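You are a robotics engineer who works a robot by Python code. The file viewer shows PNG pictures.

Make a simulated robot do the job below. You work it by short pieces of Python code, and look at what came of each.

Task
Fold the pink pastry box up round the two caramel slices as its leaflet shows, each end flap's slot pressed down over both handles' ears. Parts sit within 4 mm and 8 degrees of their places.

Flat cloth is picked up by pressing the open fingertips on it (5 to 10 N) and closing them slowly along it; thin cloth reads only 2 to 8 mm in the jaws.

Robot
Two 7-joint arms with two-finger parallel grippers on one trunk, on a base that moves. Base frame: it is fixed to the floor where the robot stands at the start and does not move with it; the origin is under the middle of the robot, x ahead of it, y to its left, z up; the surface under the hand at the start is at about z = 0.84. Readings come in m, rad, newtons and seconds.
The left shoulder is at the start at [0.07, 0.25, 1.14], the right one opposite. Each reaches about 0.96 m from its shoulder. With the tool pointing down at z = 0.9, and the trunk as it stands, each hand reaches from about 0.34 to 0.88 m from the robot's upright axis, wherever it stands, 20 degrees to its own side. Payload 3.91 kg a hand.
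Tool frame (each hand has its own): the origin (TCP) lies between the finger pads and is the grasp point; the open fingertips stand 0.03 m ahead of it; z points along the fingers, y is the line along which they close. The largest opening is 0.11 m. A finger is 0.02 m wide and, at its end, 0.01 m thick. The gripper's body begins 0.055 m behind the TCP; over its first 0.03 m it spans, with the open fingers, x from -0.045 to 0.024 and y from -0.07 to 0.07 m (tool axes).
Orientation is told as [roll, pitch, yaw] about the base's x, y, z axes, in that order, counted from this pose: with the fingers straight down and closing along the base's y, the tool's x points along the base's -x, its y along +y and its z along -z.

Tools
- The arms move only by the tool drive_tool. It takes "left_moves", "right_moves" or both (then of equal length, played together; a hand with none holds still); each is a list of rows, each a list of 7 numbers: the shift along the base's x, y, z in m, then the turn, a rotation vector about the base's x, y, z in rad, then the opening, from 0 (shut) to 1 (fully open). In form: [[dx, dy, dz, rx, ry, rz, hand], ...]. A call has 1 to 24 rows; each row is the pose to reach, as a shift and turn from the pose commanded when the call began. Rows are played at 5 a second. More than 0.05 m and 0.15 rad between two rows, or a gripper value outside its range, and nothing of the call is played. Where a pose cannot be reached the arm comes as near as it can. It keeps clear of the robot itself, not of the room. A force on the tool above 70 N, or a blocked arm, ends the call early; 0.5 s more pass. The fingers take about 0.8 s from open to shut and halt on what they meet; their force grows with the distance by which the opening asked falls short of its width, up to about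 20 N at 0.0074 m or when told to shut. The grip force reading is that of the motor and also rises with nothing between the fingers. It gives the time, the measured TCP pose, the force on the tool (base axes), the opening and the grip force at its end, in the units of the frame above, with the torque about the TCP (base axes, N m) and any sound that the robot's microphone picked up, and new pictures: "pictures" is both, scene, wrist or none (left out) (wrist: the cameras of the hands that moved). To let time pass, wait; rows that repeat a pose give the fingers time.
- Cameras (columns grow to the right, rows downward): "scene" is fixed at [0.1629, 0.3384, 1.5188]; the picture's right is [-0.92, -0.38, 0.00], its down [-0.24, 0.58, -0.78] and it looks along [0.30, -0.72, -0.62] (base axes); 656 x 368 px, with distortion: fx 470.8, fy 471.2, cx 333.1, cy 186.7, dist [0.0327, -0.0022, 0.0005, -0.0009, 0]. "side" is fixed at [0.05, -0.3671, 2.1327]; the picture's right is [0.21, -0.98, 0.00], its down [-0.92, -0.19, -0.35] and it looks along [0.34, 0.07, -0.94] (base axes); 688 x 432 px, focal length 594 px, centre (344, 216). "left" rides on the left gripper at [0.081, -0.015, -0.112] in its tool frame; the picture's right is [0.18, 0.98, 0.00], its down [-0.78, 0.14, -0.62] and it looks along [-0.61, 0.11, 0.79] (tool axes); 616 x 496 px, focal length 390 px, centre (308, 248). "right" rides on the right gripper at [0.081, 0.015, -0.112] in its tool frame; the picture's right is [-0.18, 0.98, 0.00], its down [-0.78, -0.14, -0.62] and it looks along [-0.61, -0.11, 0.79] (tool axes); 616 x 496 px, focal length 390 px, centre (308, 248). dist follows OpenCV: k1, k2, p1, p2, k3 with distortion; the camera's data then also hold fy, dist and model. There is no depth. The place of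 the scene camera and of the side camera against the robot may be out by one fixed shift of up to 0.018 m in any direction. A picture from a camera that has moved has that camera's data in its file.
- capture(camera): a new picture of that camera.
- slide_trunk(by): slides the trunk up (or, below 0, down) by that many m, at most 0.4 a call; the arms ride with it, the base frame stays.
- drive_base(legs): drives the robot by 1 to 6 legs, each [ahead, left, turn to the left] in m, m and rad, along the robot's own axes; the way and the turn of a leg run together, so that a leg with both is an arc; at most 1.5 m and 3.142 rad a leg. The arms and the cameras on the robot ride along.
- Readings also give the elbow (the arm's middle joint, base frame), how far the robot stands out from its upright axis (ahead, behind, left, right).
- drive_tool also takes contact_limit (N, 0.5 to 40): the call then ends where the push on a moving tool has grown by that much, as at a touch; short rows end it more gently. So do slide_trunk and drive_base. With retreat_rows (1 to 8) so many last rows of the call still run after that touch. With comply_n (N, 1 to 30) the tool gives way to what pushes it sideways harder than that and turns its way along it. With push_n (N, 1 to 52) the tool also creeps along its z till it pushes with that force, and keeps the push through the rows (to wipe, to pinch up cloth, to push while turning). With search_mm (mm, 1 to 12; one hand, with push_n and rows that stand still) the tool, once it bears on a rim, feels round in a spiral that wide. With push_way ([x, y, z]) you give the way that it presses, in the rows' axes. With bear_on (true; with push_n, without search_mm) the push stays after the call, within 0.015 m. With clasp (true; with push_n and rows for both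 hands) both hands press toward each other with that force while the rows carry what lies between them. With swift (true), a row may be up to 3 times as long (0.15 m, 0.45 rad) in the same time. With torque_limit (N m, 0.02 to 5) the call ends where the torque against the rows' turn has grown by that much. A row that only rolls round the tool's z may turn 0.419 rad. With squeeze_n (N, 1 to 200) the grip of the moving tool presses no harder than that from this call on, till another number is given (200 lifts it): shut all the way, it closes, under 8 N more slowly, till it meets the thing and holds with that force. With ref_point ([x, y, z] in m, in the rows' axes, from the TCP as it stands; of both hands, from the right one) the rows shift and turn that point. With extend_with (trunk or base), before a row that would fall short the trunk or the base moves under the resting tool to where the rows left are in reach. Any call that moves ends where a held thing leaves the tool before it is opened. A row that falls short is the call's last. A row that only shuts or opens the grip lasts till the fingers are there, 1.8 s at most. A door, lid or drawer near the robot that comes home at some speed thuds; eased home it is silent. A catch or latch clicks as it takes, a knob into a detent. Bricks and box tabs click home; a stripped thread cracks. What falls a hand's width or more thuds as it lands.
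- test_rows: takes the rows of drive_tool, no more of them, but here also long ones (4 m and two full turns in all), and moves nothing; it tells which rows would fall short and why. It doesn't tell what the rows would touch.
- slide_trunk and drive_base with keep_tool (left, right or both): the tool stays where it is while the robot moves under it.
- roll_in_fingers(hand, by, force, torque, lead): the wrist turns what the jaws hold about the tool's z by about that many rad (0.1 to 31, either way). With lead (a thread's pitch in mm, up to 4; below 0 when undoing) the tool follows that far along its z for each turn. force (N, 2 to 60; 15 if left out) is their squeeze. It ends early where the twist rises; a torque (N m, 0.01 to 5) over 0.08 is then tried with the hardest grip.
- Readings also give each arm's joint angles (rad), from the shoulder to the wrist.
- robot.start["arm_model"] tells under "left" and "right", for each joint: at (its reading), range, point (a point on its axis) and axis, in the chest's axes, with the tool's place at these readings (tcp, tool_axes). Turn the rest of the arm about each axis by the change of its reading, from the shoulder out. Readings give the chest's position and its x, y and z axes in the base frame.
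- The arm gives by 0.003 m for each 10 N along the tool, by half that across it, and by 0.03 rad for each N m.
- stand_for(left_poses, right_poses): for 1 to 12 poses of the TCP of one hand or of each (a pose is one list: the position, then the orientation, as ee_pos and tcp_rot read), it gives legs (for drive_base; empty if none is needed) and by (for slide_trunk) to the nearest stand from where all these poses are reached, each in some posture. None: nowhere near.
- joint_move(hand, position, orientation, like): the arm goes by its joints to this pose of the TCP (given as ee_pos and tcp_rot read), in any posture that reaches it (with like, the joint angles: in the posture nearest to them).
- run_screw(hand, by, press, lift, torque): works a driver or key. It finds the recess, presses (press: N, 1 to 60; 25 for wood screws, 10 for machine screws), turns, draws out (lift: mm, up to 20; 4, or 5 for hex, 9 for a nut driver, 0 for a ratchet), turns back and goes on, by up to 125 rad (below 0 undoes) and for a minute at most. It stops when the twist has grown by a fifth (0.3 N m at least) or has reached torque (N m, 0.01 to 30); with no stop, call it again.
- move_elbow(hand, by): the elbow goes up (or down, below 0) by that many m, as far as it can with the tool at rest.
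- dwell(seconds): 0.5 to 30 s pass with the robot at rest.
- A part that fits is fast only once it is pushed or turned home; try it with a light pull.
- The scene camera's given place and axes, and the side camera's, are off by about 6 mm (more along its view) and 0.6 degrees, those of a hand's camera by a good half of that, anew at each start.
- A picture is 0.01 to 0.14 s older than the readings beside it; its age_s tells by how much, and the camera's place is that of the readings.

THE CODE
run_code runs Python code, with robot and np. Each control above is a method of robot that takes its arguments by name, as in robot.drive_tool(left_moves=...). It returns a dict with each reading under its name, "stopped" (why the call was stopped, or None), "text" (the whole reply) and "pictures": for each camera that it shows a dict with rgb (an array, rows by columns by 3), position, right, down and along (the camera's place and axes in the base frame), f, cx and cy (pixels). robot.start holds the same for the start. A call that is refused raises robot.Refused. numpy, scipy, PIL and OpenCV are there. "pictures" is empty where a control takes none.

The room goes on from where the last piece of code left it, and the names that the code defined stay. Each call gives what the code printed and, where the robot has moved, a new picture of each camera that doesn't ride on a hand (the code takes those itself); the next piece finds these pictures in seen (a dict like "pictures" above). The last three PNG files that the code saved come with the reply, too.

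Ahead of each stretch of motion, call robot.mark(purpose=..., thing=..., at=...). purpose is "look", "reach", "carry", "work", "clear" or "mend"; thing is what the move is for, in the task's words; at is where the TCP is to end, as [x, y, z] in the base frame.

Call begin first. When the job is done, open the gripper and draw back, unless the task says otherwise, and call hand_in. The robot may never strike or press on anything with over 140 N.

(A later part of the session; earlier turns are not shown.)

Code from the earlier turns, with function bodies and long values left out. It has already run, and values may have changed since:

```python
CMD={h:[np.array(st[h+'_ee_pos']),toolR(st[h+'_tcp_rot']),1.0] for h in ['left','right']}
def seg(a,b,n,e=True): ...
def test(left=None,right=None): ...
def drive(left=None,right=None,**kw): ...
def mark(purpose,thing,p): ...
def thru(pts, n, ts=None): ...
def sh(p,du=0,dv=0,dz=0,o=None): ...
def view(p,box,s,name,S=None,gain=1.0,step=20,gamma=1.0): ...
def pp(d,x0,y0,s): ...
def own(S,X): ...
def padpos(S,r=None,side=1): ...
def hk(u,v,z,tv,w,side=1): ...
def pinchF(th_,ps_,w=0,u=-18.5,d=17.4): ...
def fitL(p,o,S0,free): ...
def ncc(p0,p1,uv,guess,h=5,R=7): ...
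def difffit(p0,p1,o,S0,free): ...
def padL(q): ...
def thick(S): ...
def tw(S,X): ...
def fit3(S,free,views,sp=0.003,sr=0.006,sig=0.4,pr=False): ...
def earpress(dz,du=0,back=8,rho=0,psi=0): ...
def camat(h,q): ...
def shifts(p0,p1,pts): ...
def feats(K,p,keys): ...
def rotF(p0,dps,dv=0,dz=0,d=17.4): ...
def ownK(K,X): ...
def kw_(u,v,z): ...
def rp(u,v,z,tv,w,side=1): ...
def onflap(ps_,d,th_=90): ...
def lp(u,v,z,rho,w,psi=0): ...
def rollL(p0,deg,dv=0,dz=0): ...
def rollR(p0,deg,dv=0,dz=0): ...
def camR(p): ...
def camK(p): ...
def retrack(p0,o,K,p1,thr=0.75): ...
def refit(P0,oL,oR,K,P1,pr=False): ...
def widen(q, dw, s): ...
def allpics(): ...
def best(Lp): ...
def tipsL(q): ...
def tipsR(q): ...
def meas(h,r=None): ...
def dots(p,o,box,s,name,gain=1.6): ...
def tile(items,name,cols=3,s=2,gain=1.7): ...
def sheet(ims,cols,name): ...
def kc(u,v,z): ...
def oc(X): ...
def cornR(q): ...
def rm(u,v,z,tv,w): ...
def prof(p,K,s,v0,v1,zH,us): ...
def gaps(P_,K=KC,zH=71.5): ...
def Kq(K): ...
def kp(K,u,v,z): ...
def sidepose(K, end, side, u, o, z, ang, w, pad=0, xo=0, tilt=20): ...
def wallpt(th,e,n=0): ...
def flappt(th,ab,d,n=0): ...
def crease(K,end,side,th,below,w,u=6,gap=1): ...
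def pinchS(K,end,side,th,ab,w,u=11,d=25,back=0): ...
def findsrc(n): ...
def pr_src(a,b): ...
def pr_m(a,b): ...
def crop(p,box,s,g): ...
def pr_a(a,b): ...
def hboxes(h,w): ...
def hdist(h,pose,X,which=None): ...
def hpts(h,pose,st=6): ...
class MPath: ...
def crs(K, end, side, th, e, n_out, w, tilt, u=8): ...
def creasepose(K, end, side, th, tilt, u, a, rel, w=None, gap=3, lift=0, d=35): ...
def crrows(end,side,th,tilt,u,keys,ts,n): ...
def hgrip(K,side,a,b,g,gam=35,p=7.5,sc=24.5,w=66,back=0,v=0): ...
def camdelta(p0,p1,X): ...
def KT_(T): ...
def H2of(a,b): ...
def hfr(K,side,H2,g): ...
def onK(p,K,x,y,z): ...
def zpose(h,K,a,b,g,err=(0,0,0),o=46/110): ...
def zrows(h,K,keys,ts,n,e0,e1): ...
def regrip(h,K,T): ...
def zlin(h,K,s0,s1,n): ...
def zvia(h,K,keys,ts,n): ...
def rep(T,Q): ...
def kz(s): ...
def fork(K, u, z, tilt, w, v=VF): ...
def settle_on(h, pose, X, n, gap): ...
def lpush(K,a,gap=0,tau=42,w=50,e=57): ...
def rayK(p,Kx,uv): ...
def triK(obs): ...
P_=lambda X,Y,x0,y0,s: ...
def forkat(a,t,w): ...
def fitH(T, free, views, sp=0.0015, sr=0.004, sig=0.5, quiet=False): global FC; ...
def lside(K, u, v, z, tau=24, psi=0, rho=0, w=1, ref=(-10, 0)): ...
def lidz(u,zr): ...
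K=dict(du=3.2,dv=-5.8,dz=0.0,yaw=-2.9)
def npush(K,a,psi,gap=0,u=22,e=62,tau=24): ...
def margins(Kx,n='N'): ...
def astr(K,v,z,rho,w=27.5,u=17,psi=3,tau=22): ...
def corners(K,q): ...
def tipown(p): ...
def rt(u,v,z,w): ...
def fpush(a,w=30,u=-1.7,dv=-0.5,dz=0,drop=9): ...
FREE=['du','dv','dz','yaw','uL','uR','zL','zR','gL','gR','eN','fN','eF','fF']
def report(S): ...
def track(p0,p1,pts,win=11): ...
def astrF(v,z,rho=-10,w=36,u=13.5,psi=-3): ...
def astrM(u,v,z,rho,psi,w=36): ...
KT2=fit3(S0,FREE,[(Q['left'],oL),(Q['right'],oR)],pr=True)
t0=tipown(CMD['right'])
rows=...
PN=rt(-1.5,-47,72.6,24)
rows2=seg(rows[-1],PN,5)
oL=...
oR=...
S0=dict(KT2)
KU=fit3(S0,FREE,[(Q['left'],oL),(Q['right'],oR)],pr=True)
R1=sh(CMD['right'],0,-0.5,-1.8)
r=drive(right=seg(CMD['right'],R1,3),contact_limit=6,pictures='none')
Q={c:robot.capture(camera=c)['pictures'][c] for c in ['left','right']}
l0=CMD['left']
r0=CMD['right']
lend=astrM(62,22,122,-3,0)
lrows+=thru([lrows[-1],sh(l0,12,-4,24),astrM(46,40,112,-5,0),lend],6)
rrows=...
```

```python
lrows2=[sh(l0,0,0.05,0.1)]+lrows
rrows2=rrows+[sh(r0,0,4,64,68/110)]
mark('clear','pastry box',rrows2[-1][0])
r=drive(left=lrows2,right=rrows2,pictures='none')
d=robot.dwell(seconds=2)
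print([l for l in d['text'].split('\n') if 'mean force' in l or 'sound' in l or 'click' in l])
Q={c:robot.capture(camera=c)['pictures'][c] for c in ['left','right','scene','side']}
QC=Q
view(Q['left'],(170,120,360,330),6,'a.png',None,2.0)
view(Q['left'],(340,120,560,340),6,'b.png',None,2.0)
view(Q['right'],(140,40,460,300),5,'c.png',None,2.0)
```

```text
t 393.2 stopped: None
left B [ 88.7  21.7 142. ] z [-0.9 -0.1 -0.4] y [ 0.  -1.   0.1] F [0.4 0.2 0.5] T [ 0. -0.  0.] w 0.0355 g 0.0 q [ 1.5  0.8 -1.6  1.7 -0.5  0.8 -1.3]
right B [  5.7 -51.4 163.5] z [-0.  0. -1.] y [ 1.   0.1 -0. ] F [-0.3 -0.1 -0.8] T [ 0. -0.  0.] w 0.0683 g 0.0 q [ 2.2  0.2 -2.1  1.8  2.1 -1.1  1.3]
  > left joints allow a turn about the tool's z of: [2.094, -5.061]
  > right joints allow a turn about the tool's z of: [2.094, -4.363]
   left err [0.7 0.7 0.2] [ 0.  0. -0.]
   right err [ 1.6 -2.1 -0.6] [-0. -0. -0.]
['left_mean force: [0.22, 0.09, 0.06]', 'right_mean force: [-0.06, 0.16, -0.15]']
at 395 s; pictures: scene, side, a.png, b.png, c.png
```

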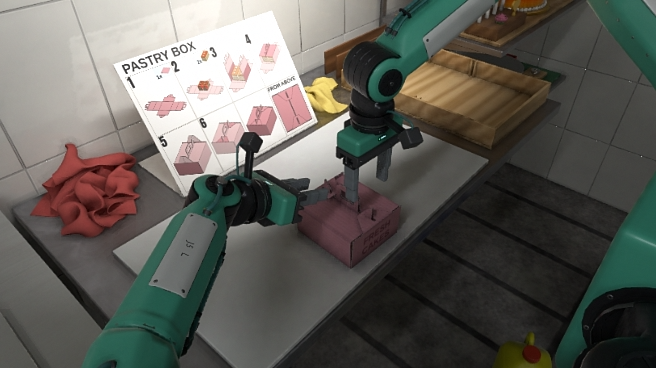

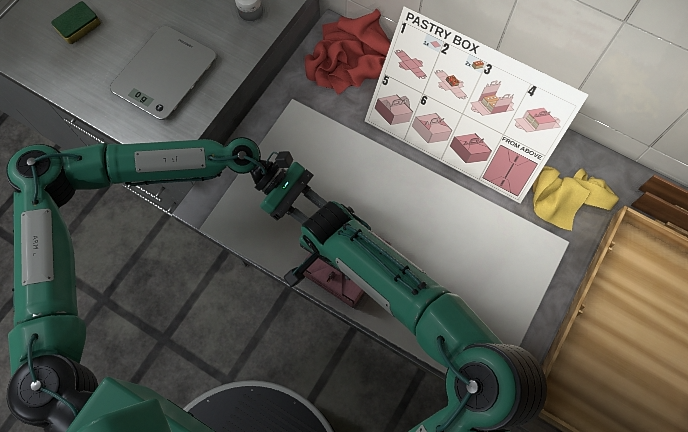

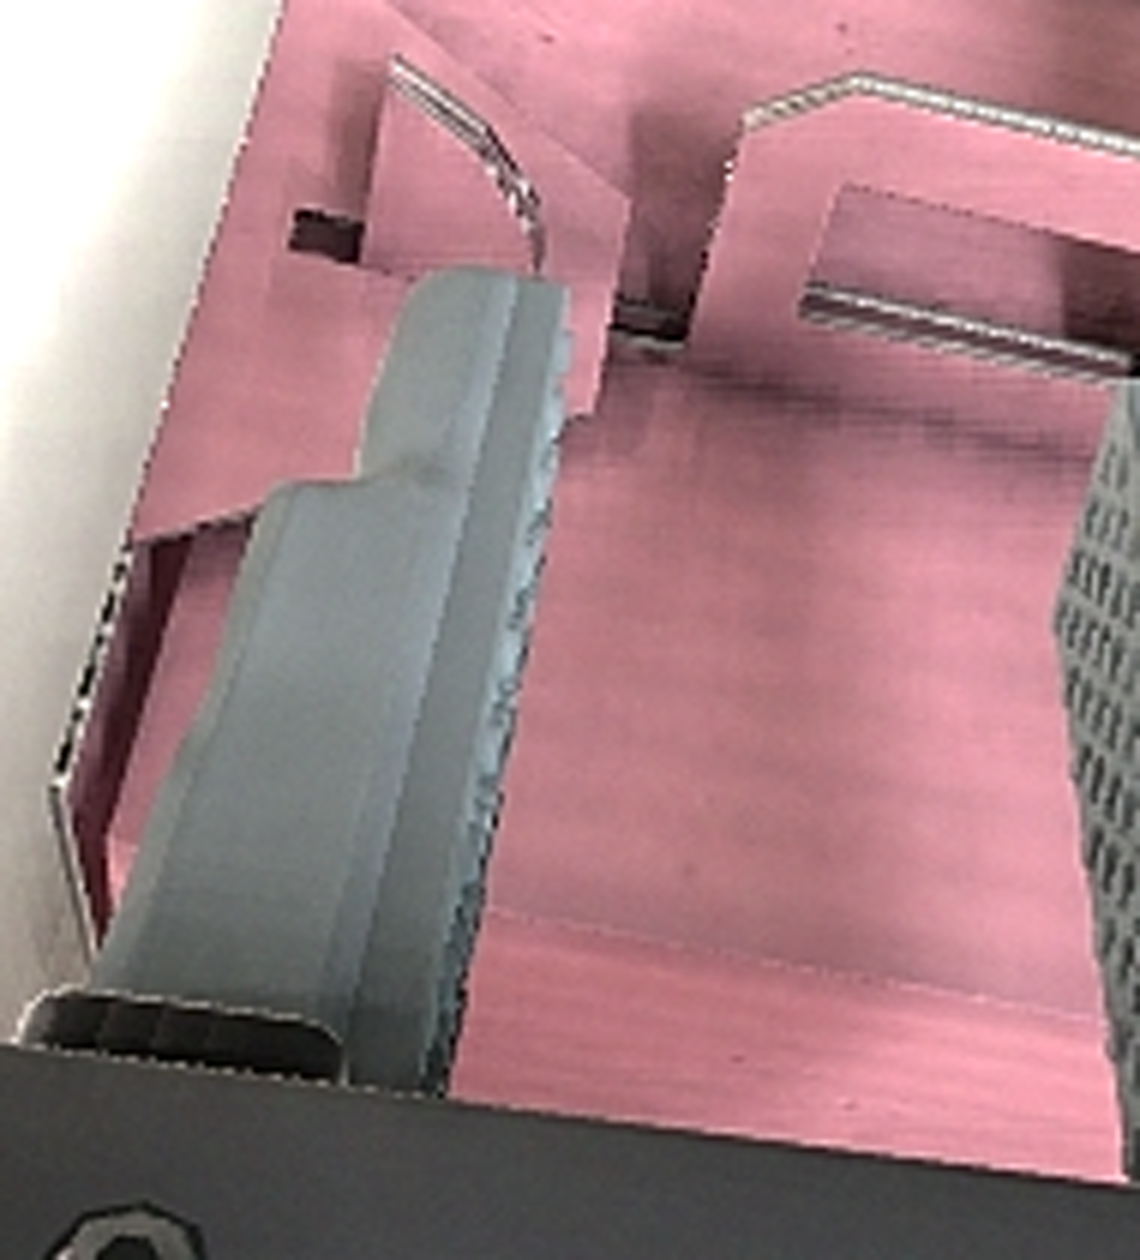

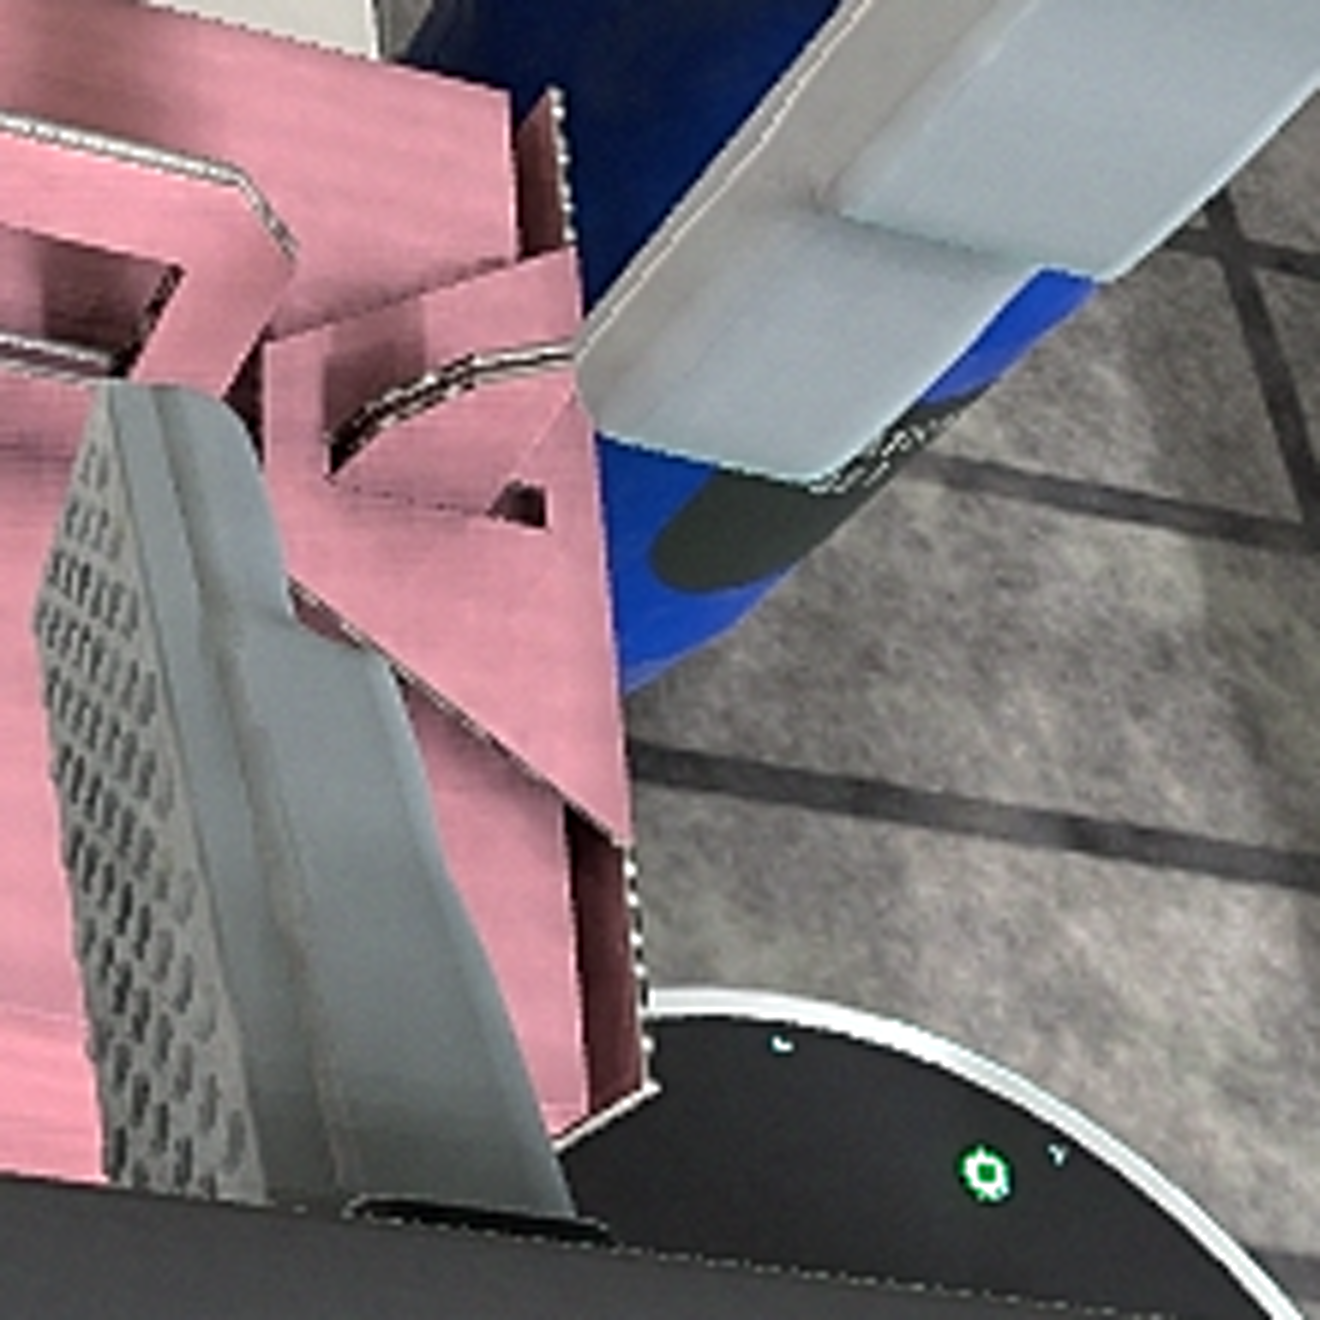

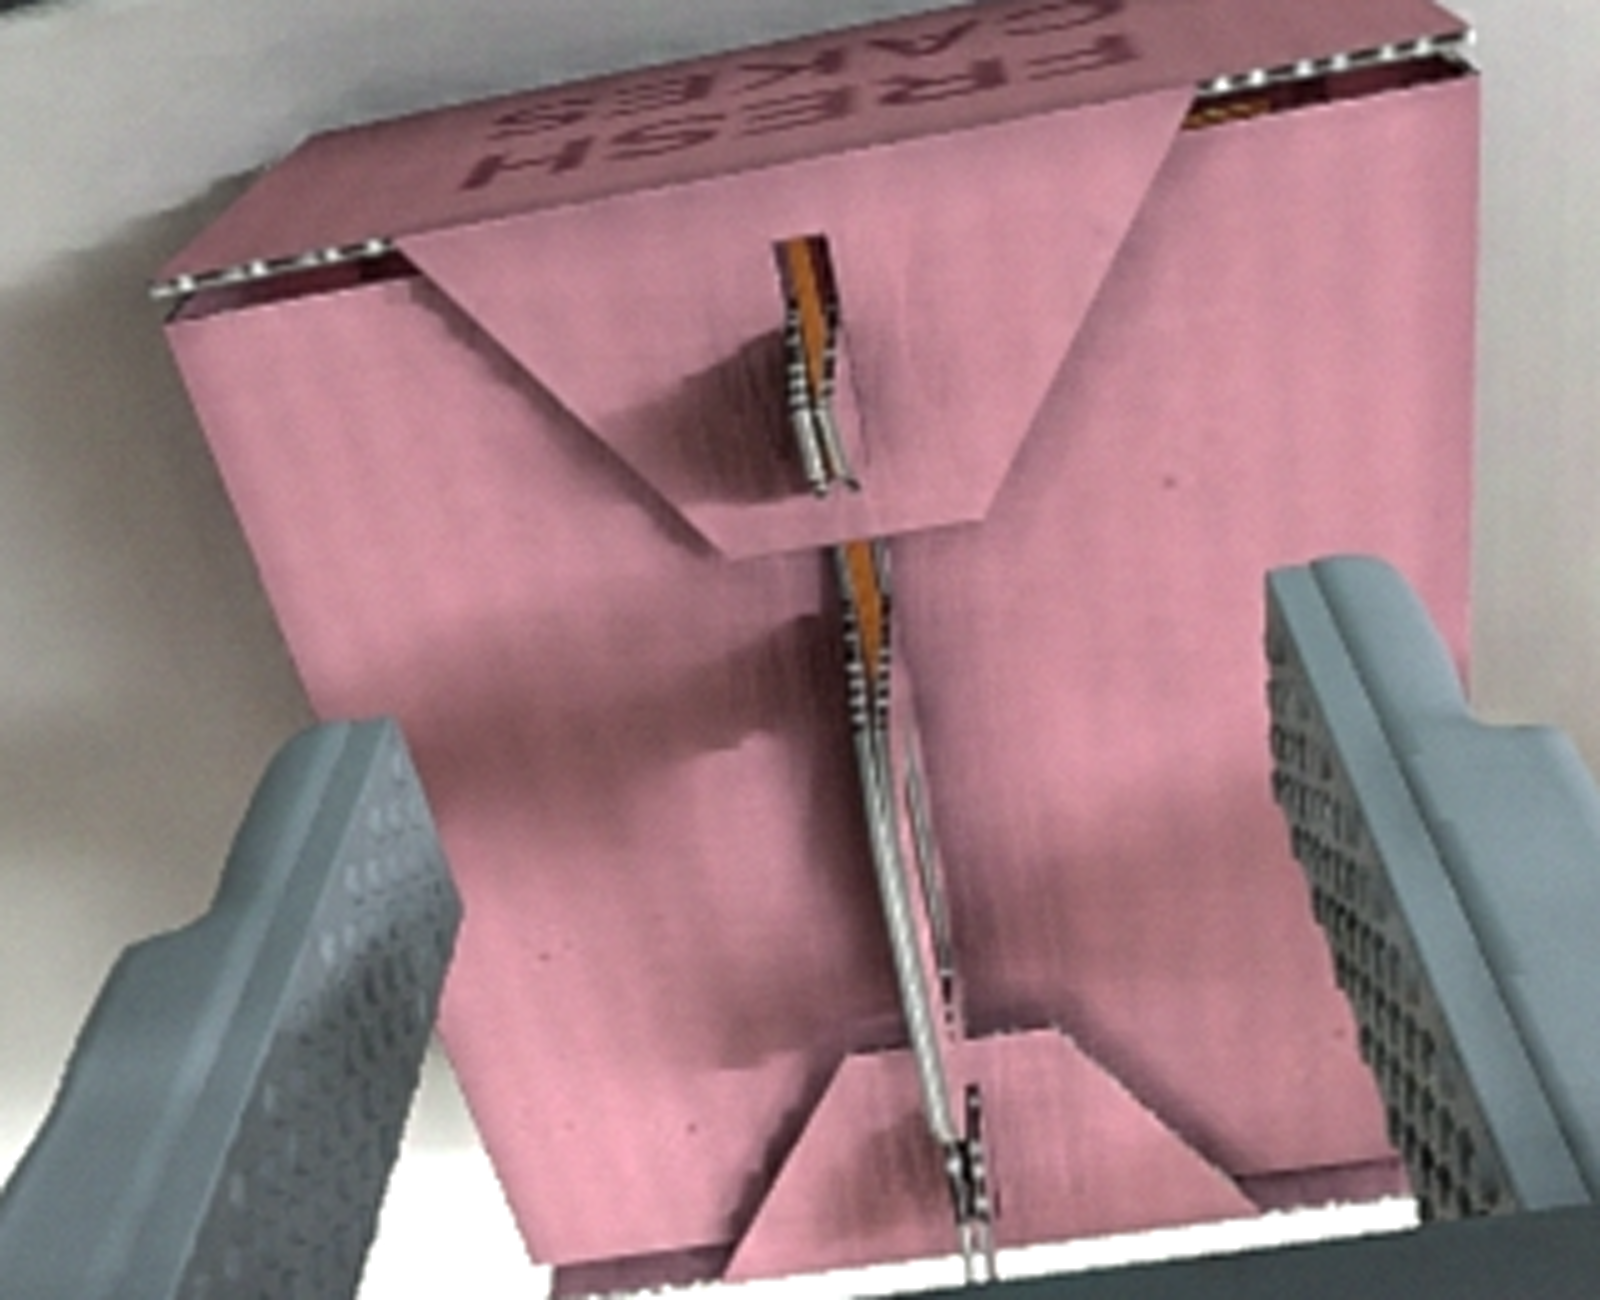

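```python
oL=pp({('fb',1,1,1):(128,545),('ew',1,1,0):(57,785),('w',1,1,1):(108,835),('ft',-1,1,1):(631,203),('ft',1,1,1):(594,412),('s0',1,1,1):(287,249),('s0',-1,1,1):(296,210),
('ear',1,1,1):(391,79),('ear',-1,1,1):(396,55),('top',1,1,1):(855,93),('hole1',1,1,1):(843,183),('hole0',1,1,1):(799,319)},170,120,6)
oL.update(pp({('w',-1,-1,1):(510,93),('ew',-1,-1,0):(557,88),('fb',-1,-1,1):(574,247),('fb',1,-1,1):(630,848),('ew',1,-1,0):(651,1086),('w',1,-1,1):(589,1105),('ft',-1,-1,1):(266,344),
('s0',1,-1,1):(546,529),('s0',-1,-1,1):(546,486),('s1',1,-1,1):(329,481),('top',1,-1,1):(238,190),('hole1',1,-1,1):(186,266)},340,120,6))
oR=pp({('ew',-1,-1,0):(150,292),('ew',1,-1,0):(1474,34),('w',-1,-1,1):(163,326),('w',1,-1,1):(1479,71),('fb',-1,-1,1):(391,240),('fb',1,-1,1):(1197,87),('ft',-1,-1,1):(725,558),('ft',1,-1,1):(983,517),
('s0',-1,-1,1):(772,243),('s0',1,-1,1):(828,233),('b',-1,-1,1):(310,133),('ear',-1,-1,1):(791,414),('ear',1,-1,1):(832,408),('ch',-1,-1,1):(852,738),('ch',1,-1,1):(887,734),
('ft',-1,1,1):(847,1055),('ft',1,1,1):(1059,1031),('w',-1,1,1):(535,1265),('fb',-1,1,1):(722,1284),('fb',1,1,1):(1262,1212)},140,40,5)
S0=dict(KU); S0.update(fN=181,fF=181)
KV=fit3(S0,FREE,[(Q['left'],oL),(Q['right'],oR)],pr=True)
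report(KV)
```

```text
rms 0.67 {'du': '3.6+-2.2', 'dv': '-4.4+-2.2', 'dz': '0.5+-2.2', 'yaw': '-3.0+-0.3', 'uL': '1.8+-0.2', 'uR': '2.3+-0.2', 'zL': '67.6+-0.3', 'zR': '67.7+-0.4', 'gL': '91.3+-0.4', 'gR': '92.1+-0.5', 'eN': '87.2+-0.1', 'fN': '179.9+-0.4', 'eF': '87.1+-0.1', 'fF': '181.1+-0.4'} [-0.2 -0.   0.2 -0.1 -0.3  0.4  0.2  0.  -0.1 -0.8 -1.4 -0.4]
[(('fb', 1, 1, 1), [0.1, -1.2]), (('ew', 1, 1, 0), [-0.4, 1.2]), (('w', 1, 1, 1), [1.0, 0.8]), (('s0', -1, 1, 1), [0.9, -0.2]), (('w', -1, -1, 1), [-1.1, 0.9]), (('fb', 1, -1, 1), [0.7, -1.1]), (('w', 1, -1, 1), [-1.4, 0.5]), (('ew', -1, -1, 0), [-0.9, -0.9]), (('ew', 1, -1, 0), [0.9, -0.6]), (('ft', -1, -1, 1), [1.0, 0.4]), (('b', -1, -1, 1), [-0.2, 2.3]), (('ch', -1, -1, 1), [0.2, -1.4]), (('ch', 1, -1, 1), [0.1, -1.8]), (('w', -1, 1, 1), [-0.3, -1.5]), (('fb', 1, 1, 1), [0.9, 0.7])]
wall -1 centre [ 0.  -1.8 -0. ] max 3.6
wall 1 centre [ 0.   1.9 -0. ] max 3.7
flap -1 centre [ 0.  -3.6 -0.1] max 3.6
flap 1 centre [ 0.   3.7 -0.5] max 3.8
side 1 centre [ 0.4  0.  -0. ] max 0.9
lid 1 centre [0.8 0.  0.1] max 0.9
handle 1 centre [0.4 0.  0.3] max 0.9
side -1 centre [-0.7  0.  -0. ] max 1.4
lid -1 centre [-1.4  0.   0.2] max 1.4
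handle -1 centre [-0.6  0.   0.4] max 1.4
at 395 s; pictures: none, as the robot has not moved
```

```python
LE=sh(CMD['left'],85,-10,65,1.0); RE=sh(CMD['right'],-110,-10,85,1.0)
lr=seg(CMD['left'],LE,7); rr=seg(CMD['right'],RE,7)
print(test(left=lr,right=rr),[hh(a,b) for a,b in zip(lr,rr)])
mark('clear','pastry box',RE[0])
r=drive(left=lr,right=rr,pictures='none')
d=robot.dwell(seconds=2)
Q={c:robot.capture(camera=c)['pictures'][c] for c in ['left','right','scene','side']}
view(Q['scene'],(280,155,420,280),8,'a.png',None,2.0)
view(Q['side'],(280,195,410,325),8,'b.png',None,2.0)
view(Q['left'],(150,150,500,350),4,'c.png',None,1.8)
```

```text
every row is in reach [35.3, 52.5, 79.1, 109.3, 138.5, 163.3, 180.5]
t 397.0 stopped: None
left B [173.4  10.1 207.6] z [-0.9 -0.1 -0.4] y [ 0.  -1.   0.1] F [-0.3 -1.2  0.1] T [-0.  0. -0.] w 0.11 g 0.1 q [ 1.6  1.  -1.6  1.8 -0.5  0.9 -1.2]
right B [-101.1  -59.7  251.2] z [-0.  0. -1.] y [ 1.  0. -0.] F [-0.5  0.5  0.4] T [0. 0. 0.] w 0.1101 g 0.1 q [ 2.4  0.5 -2.1  1.9  2.2 -1.3  1.2]
  > left joints allow a turn about the tool's z of: [2.094, -4.887]
  > right joints allow a turn about the tool's z of: [2.094, -4.363]
   left err [ 0.4 -0.9  0.8] [ 0.  0. -0.]
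   right err [ 4.8 -0.3  2.1] [-0. -0.  0.]
at 399 s; pictures: scene, side, a.png, b.png, c.png
```

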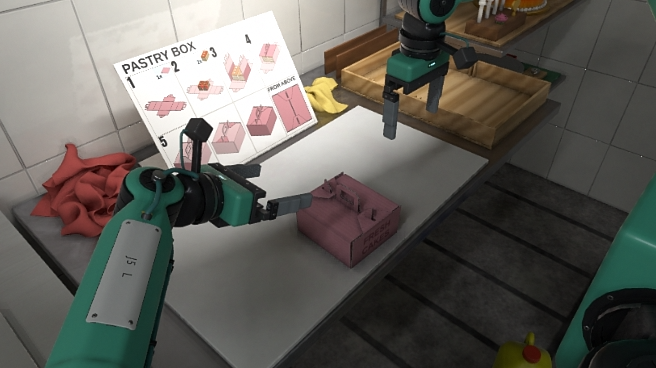

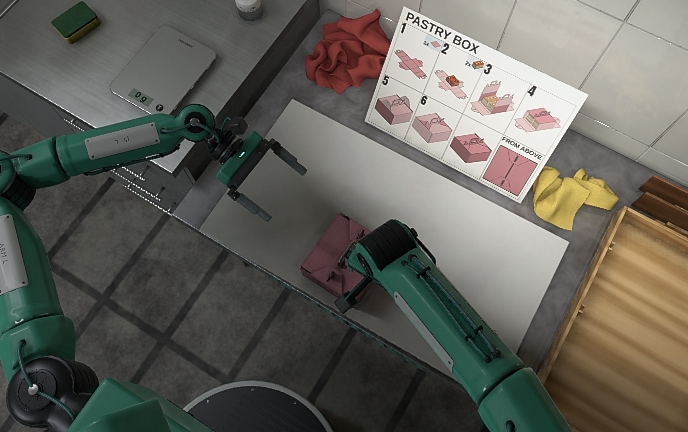

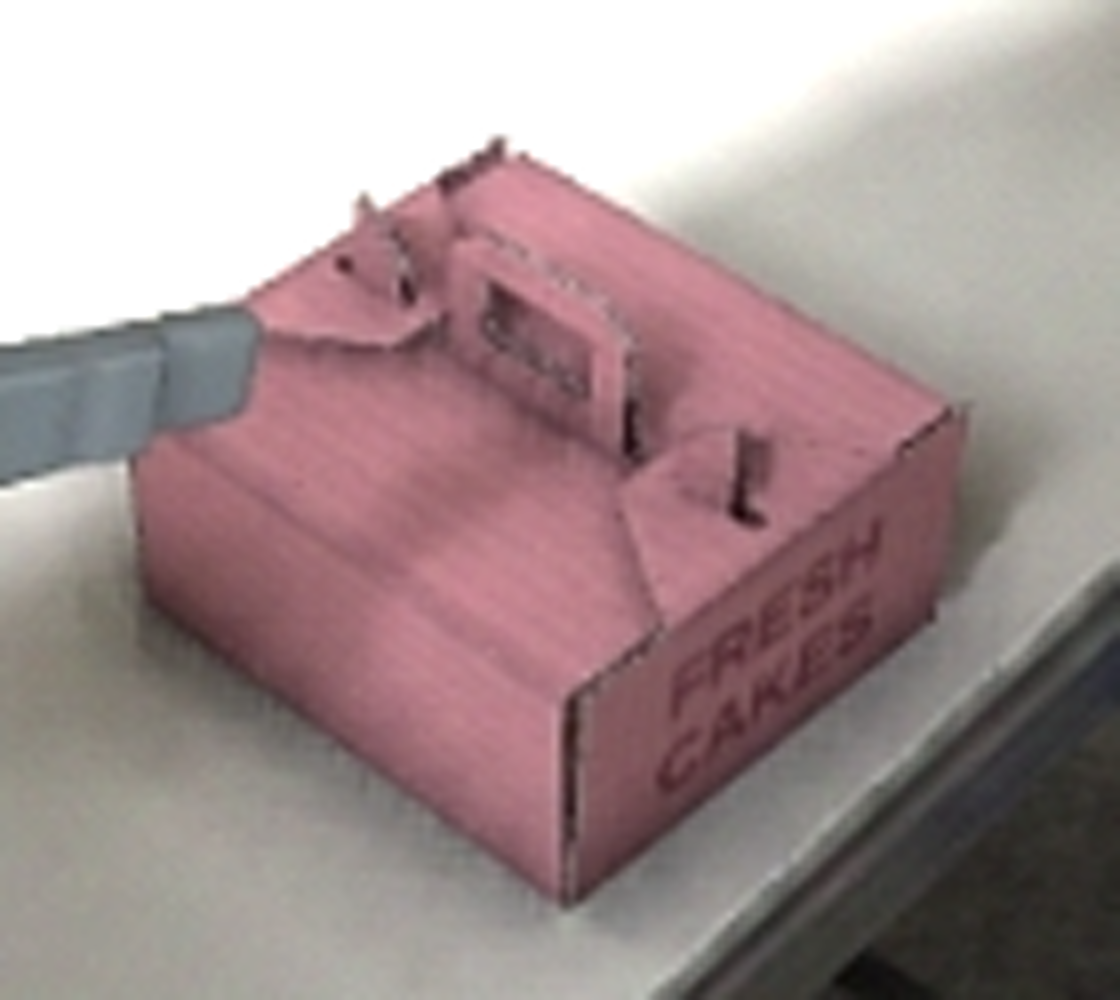

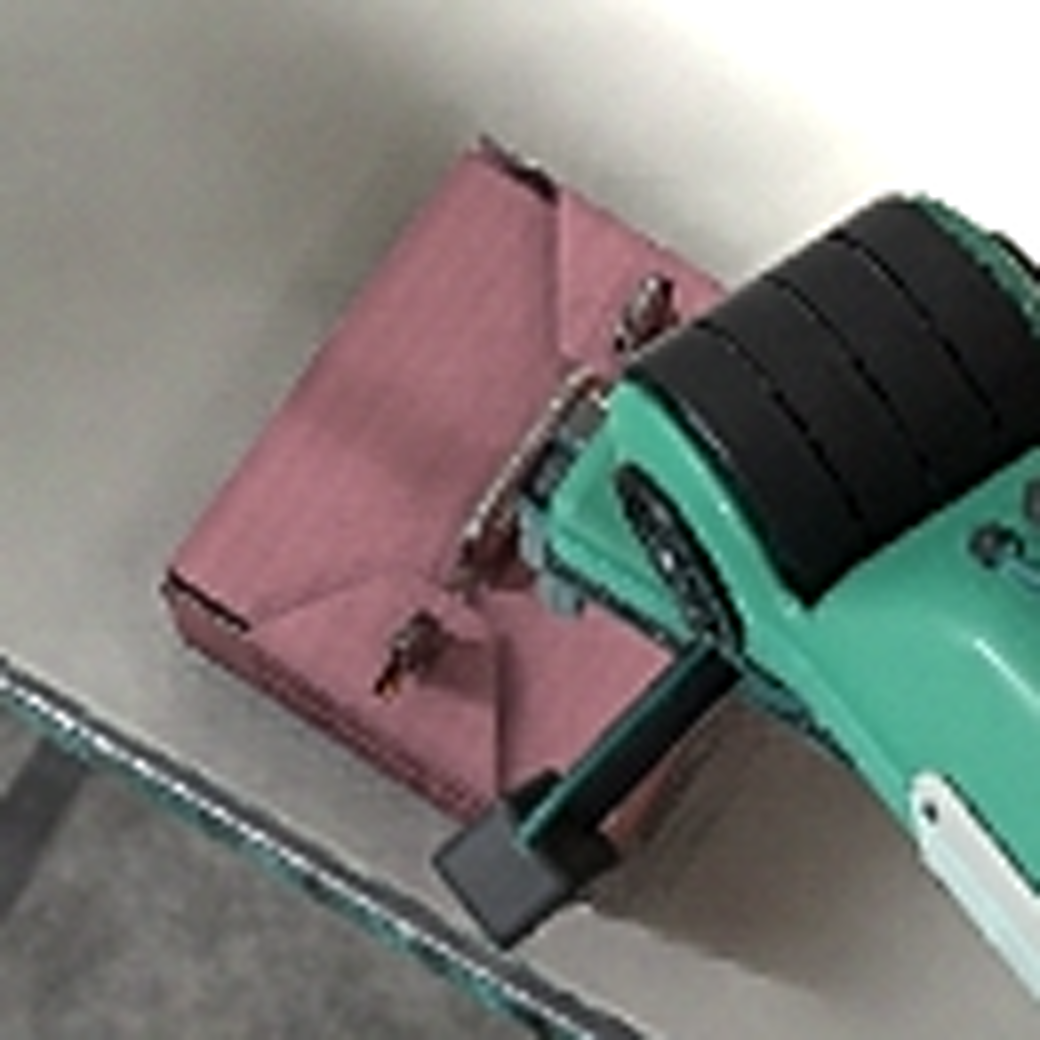

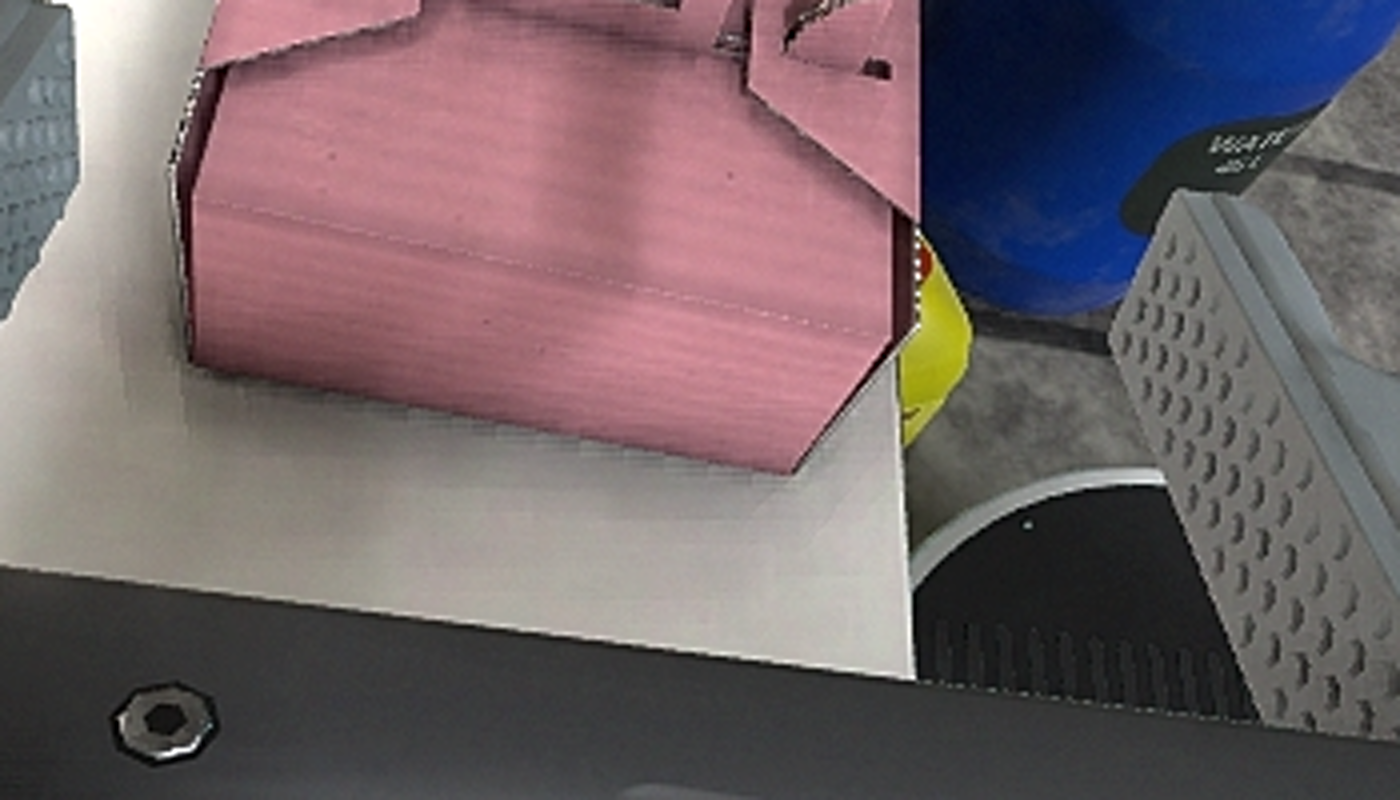

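```python
view(Q['left'],(180,80,400,280),6,'a.png',None,1.9)
view(Q['right'],(280,0,616,260),4,'b.png',None,1.9)
```

```text
at 399 s; pictures: a.png, b.png
```

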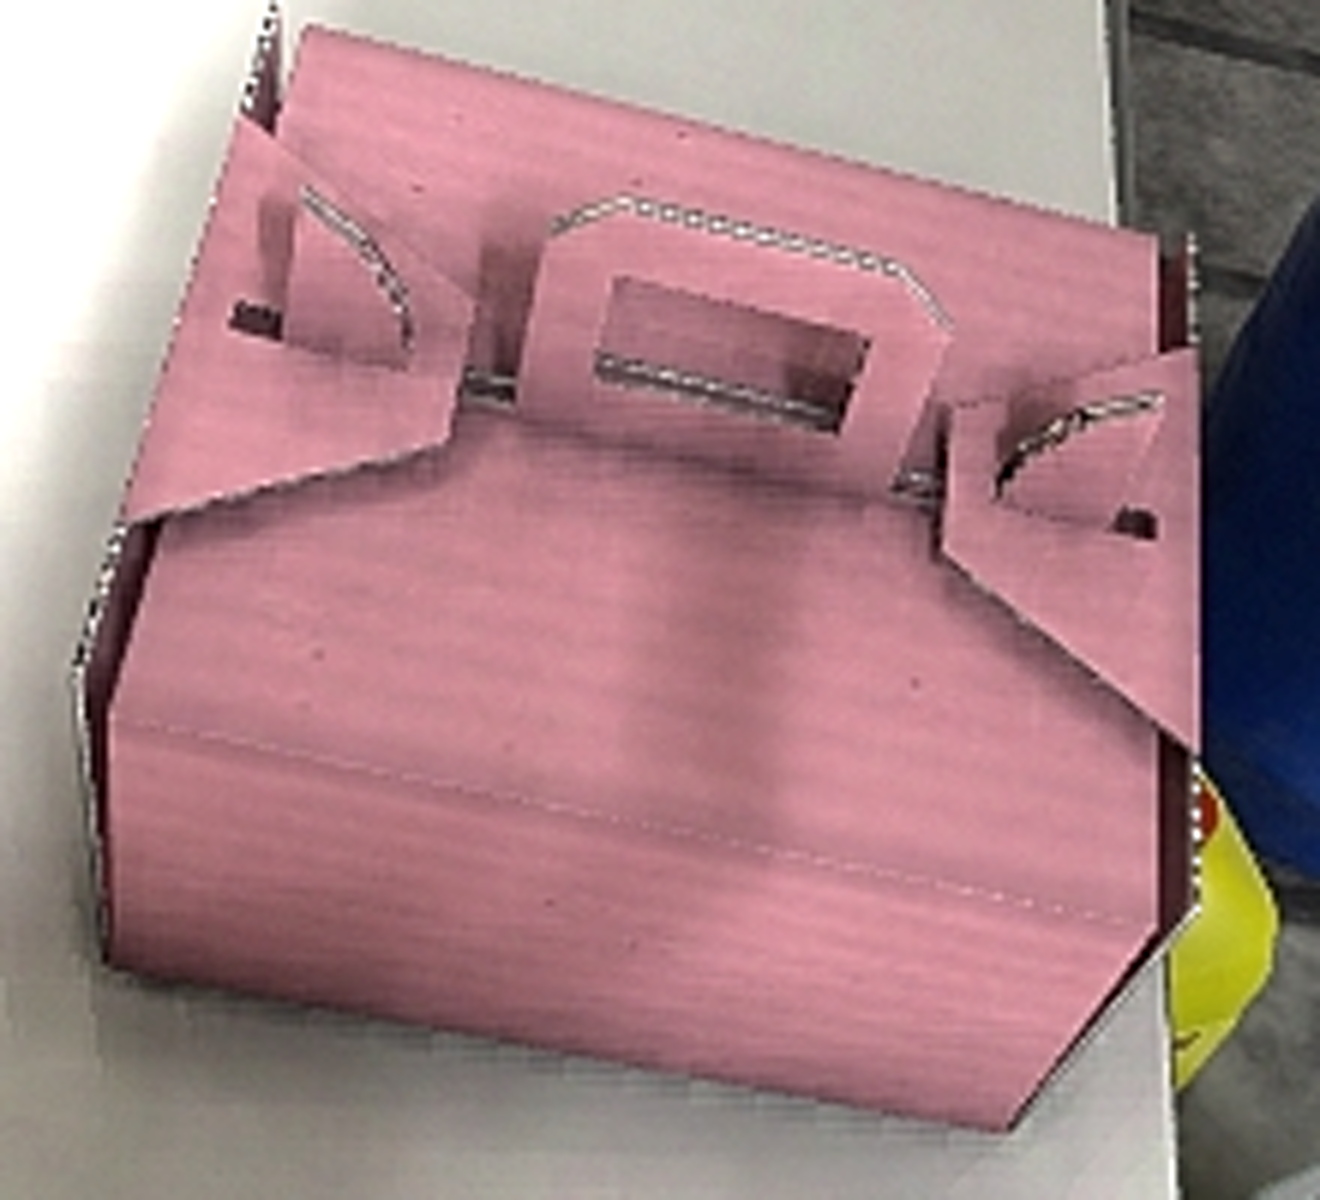

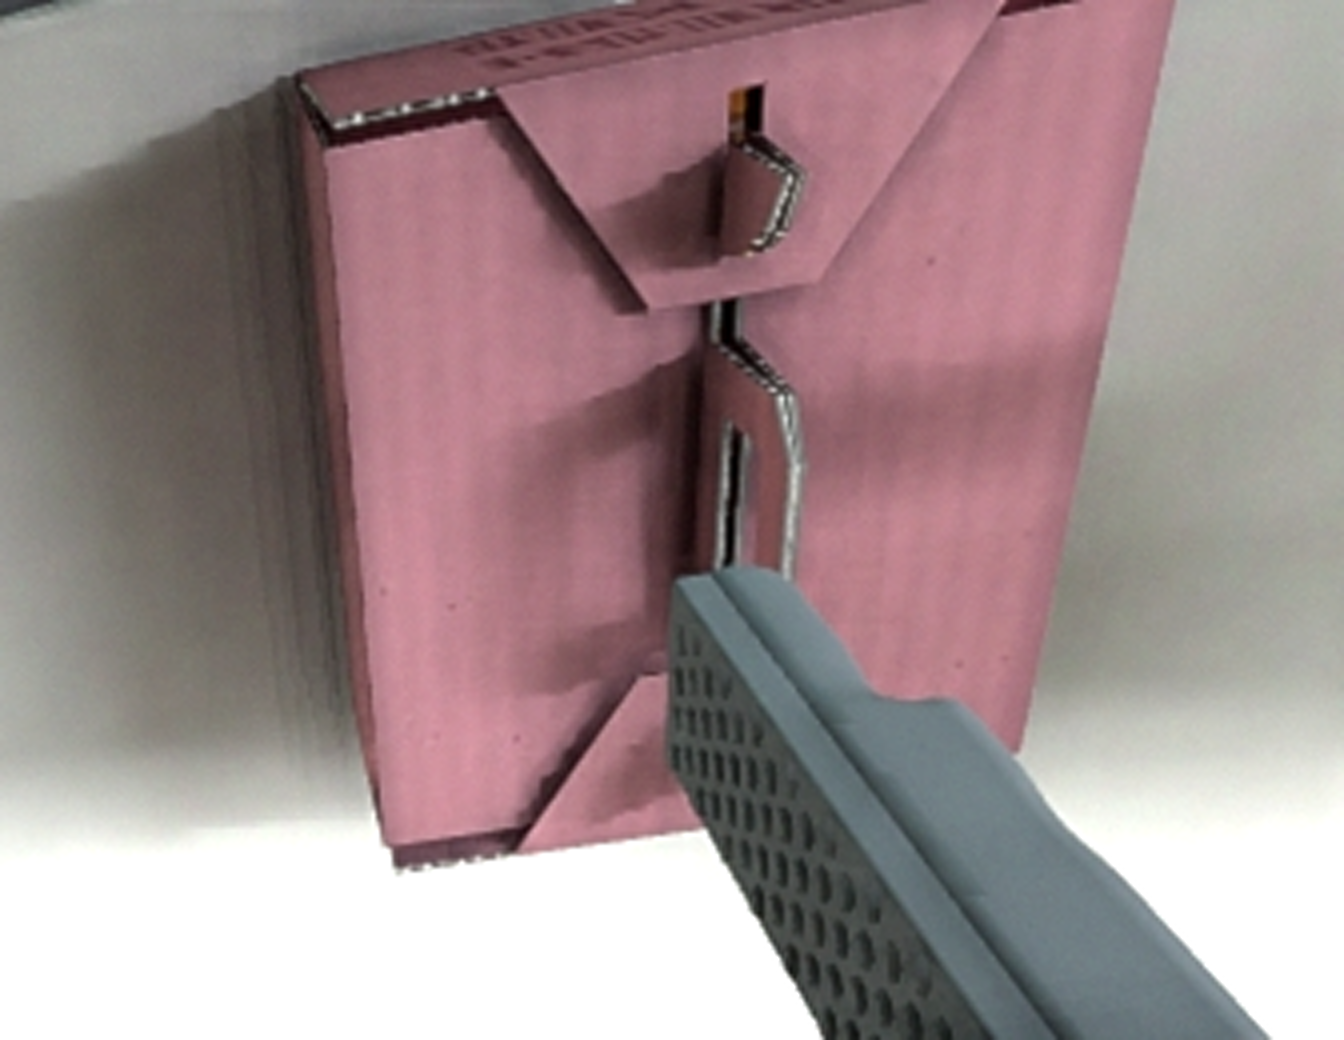

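Request:
hand_in()

```text
Handed in.
```

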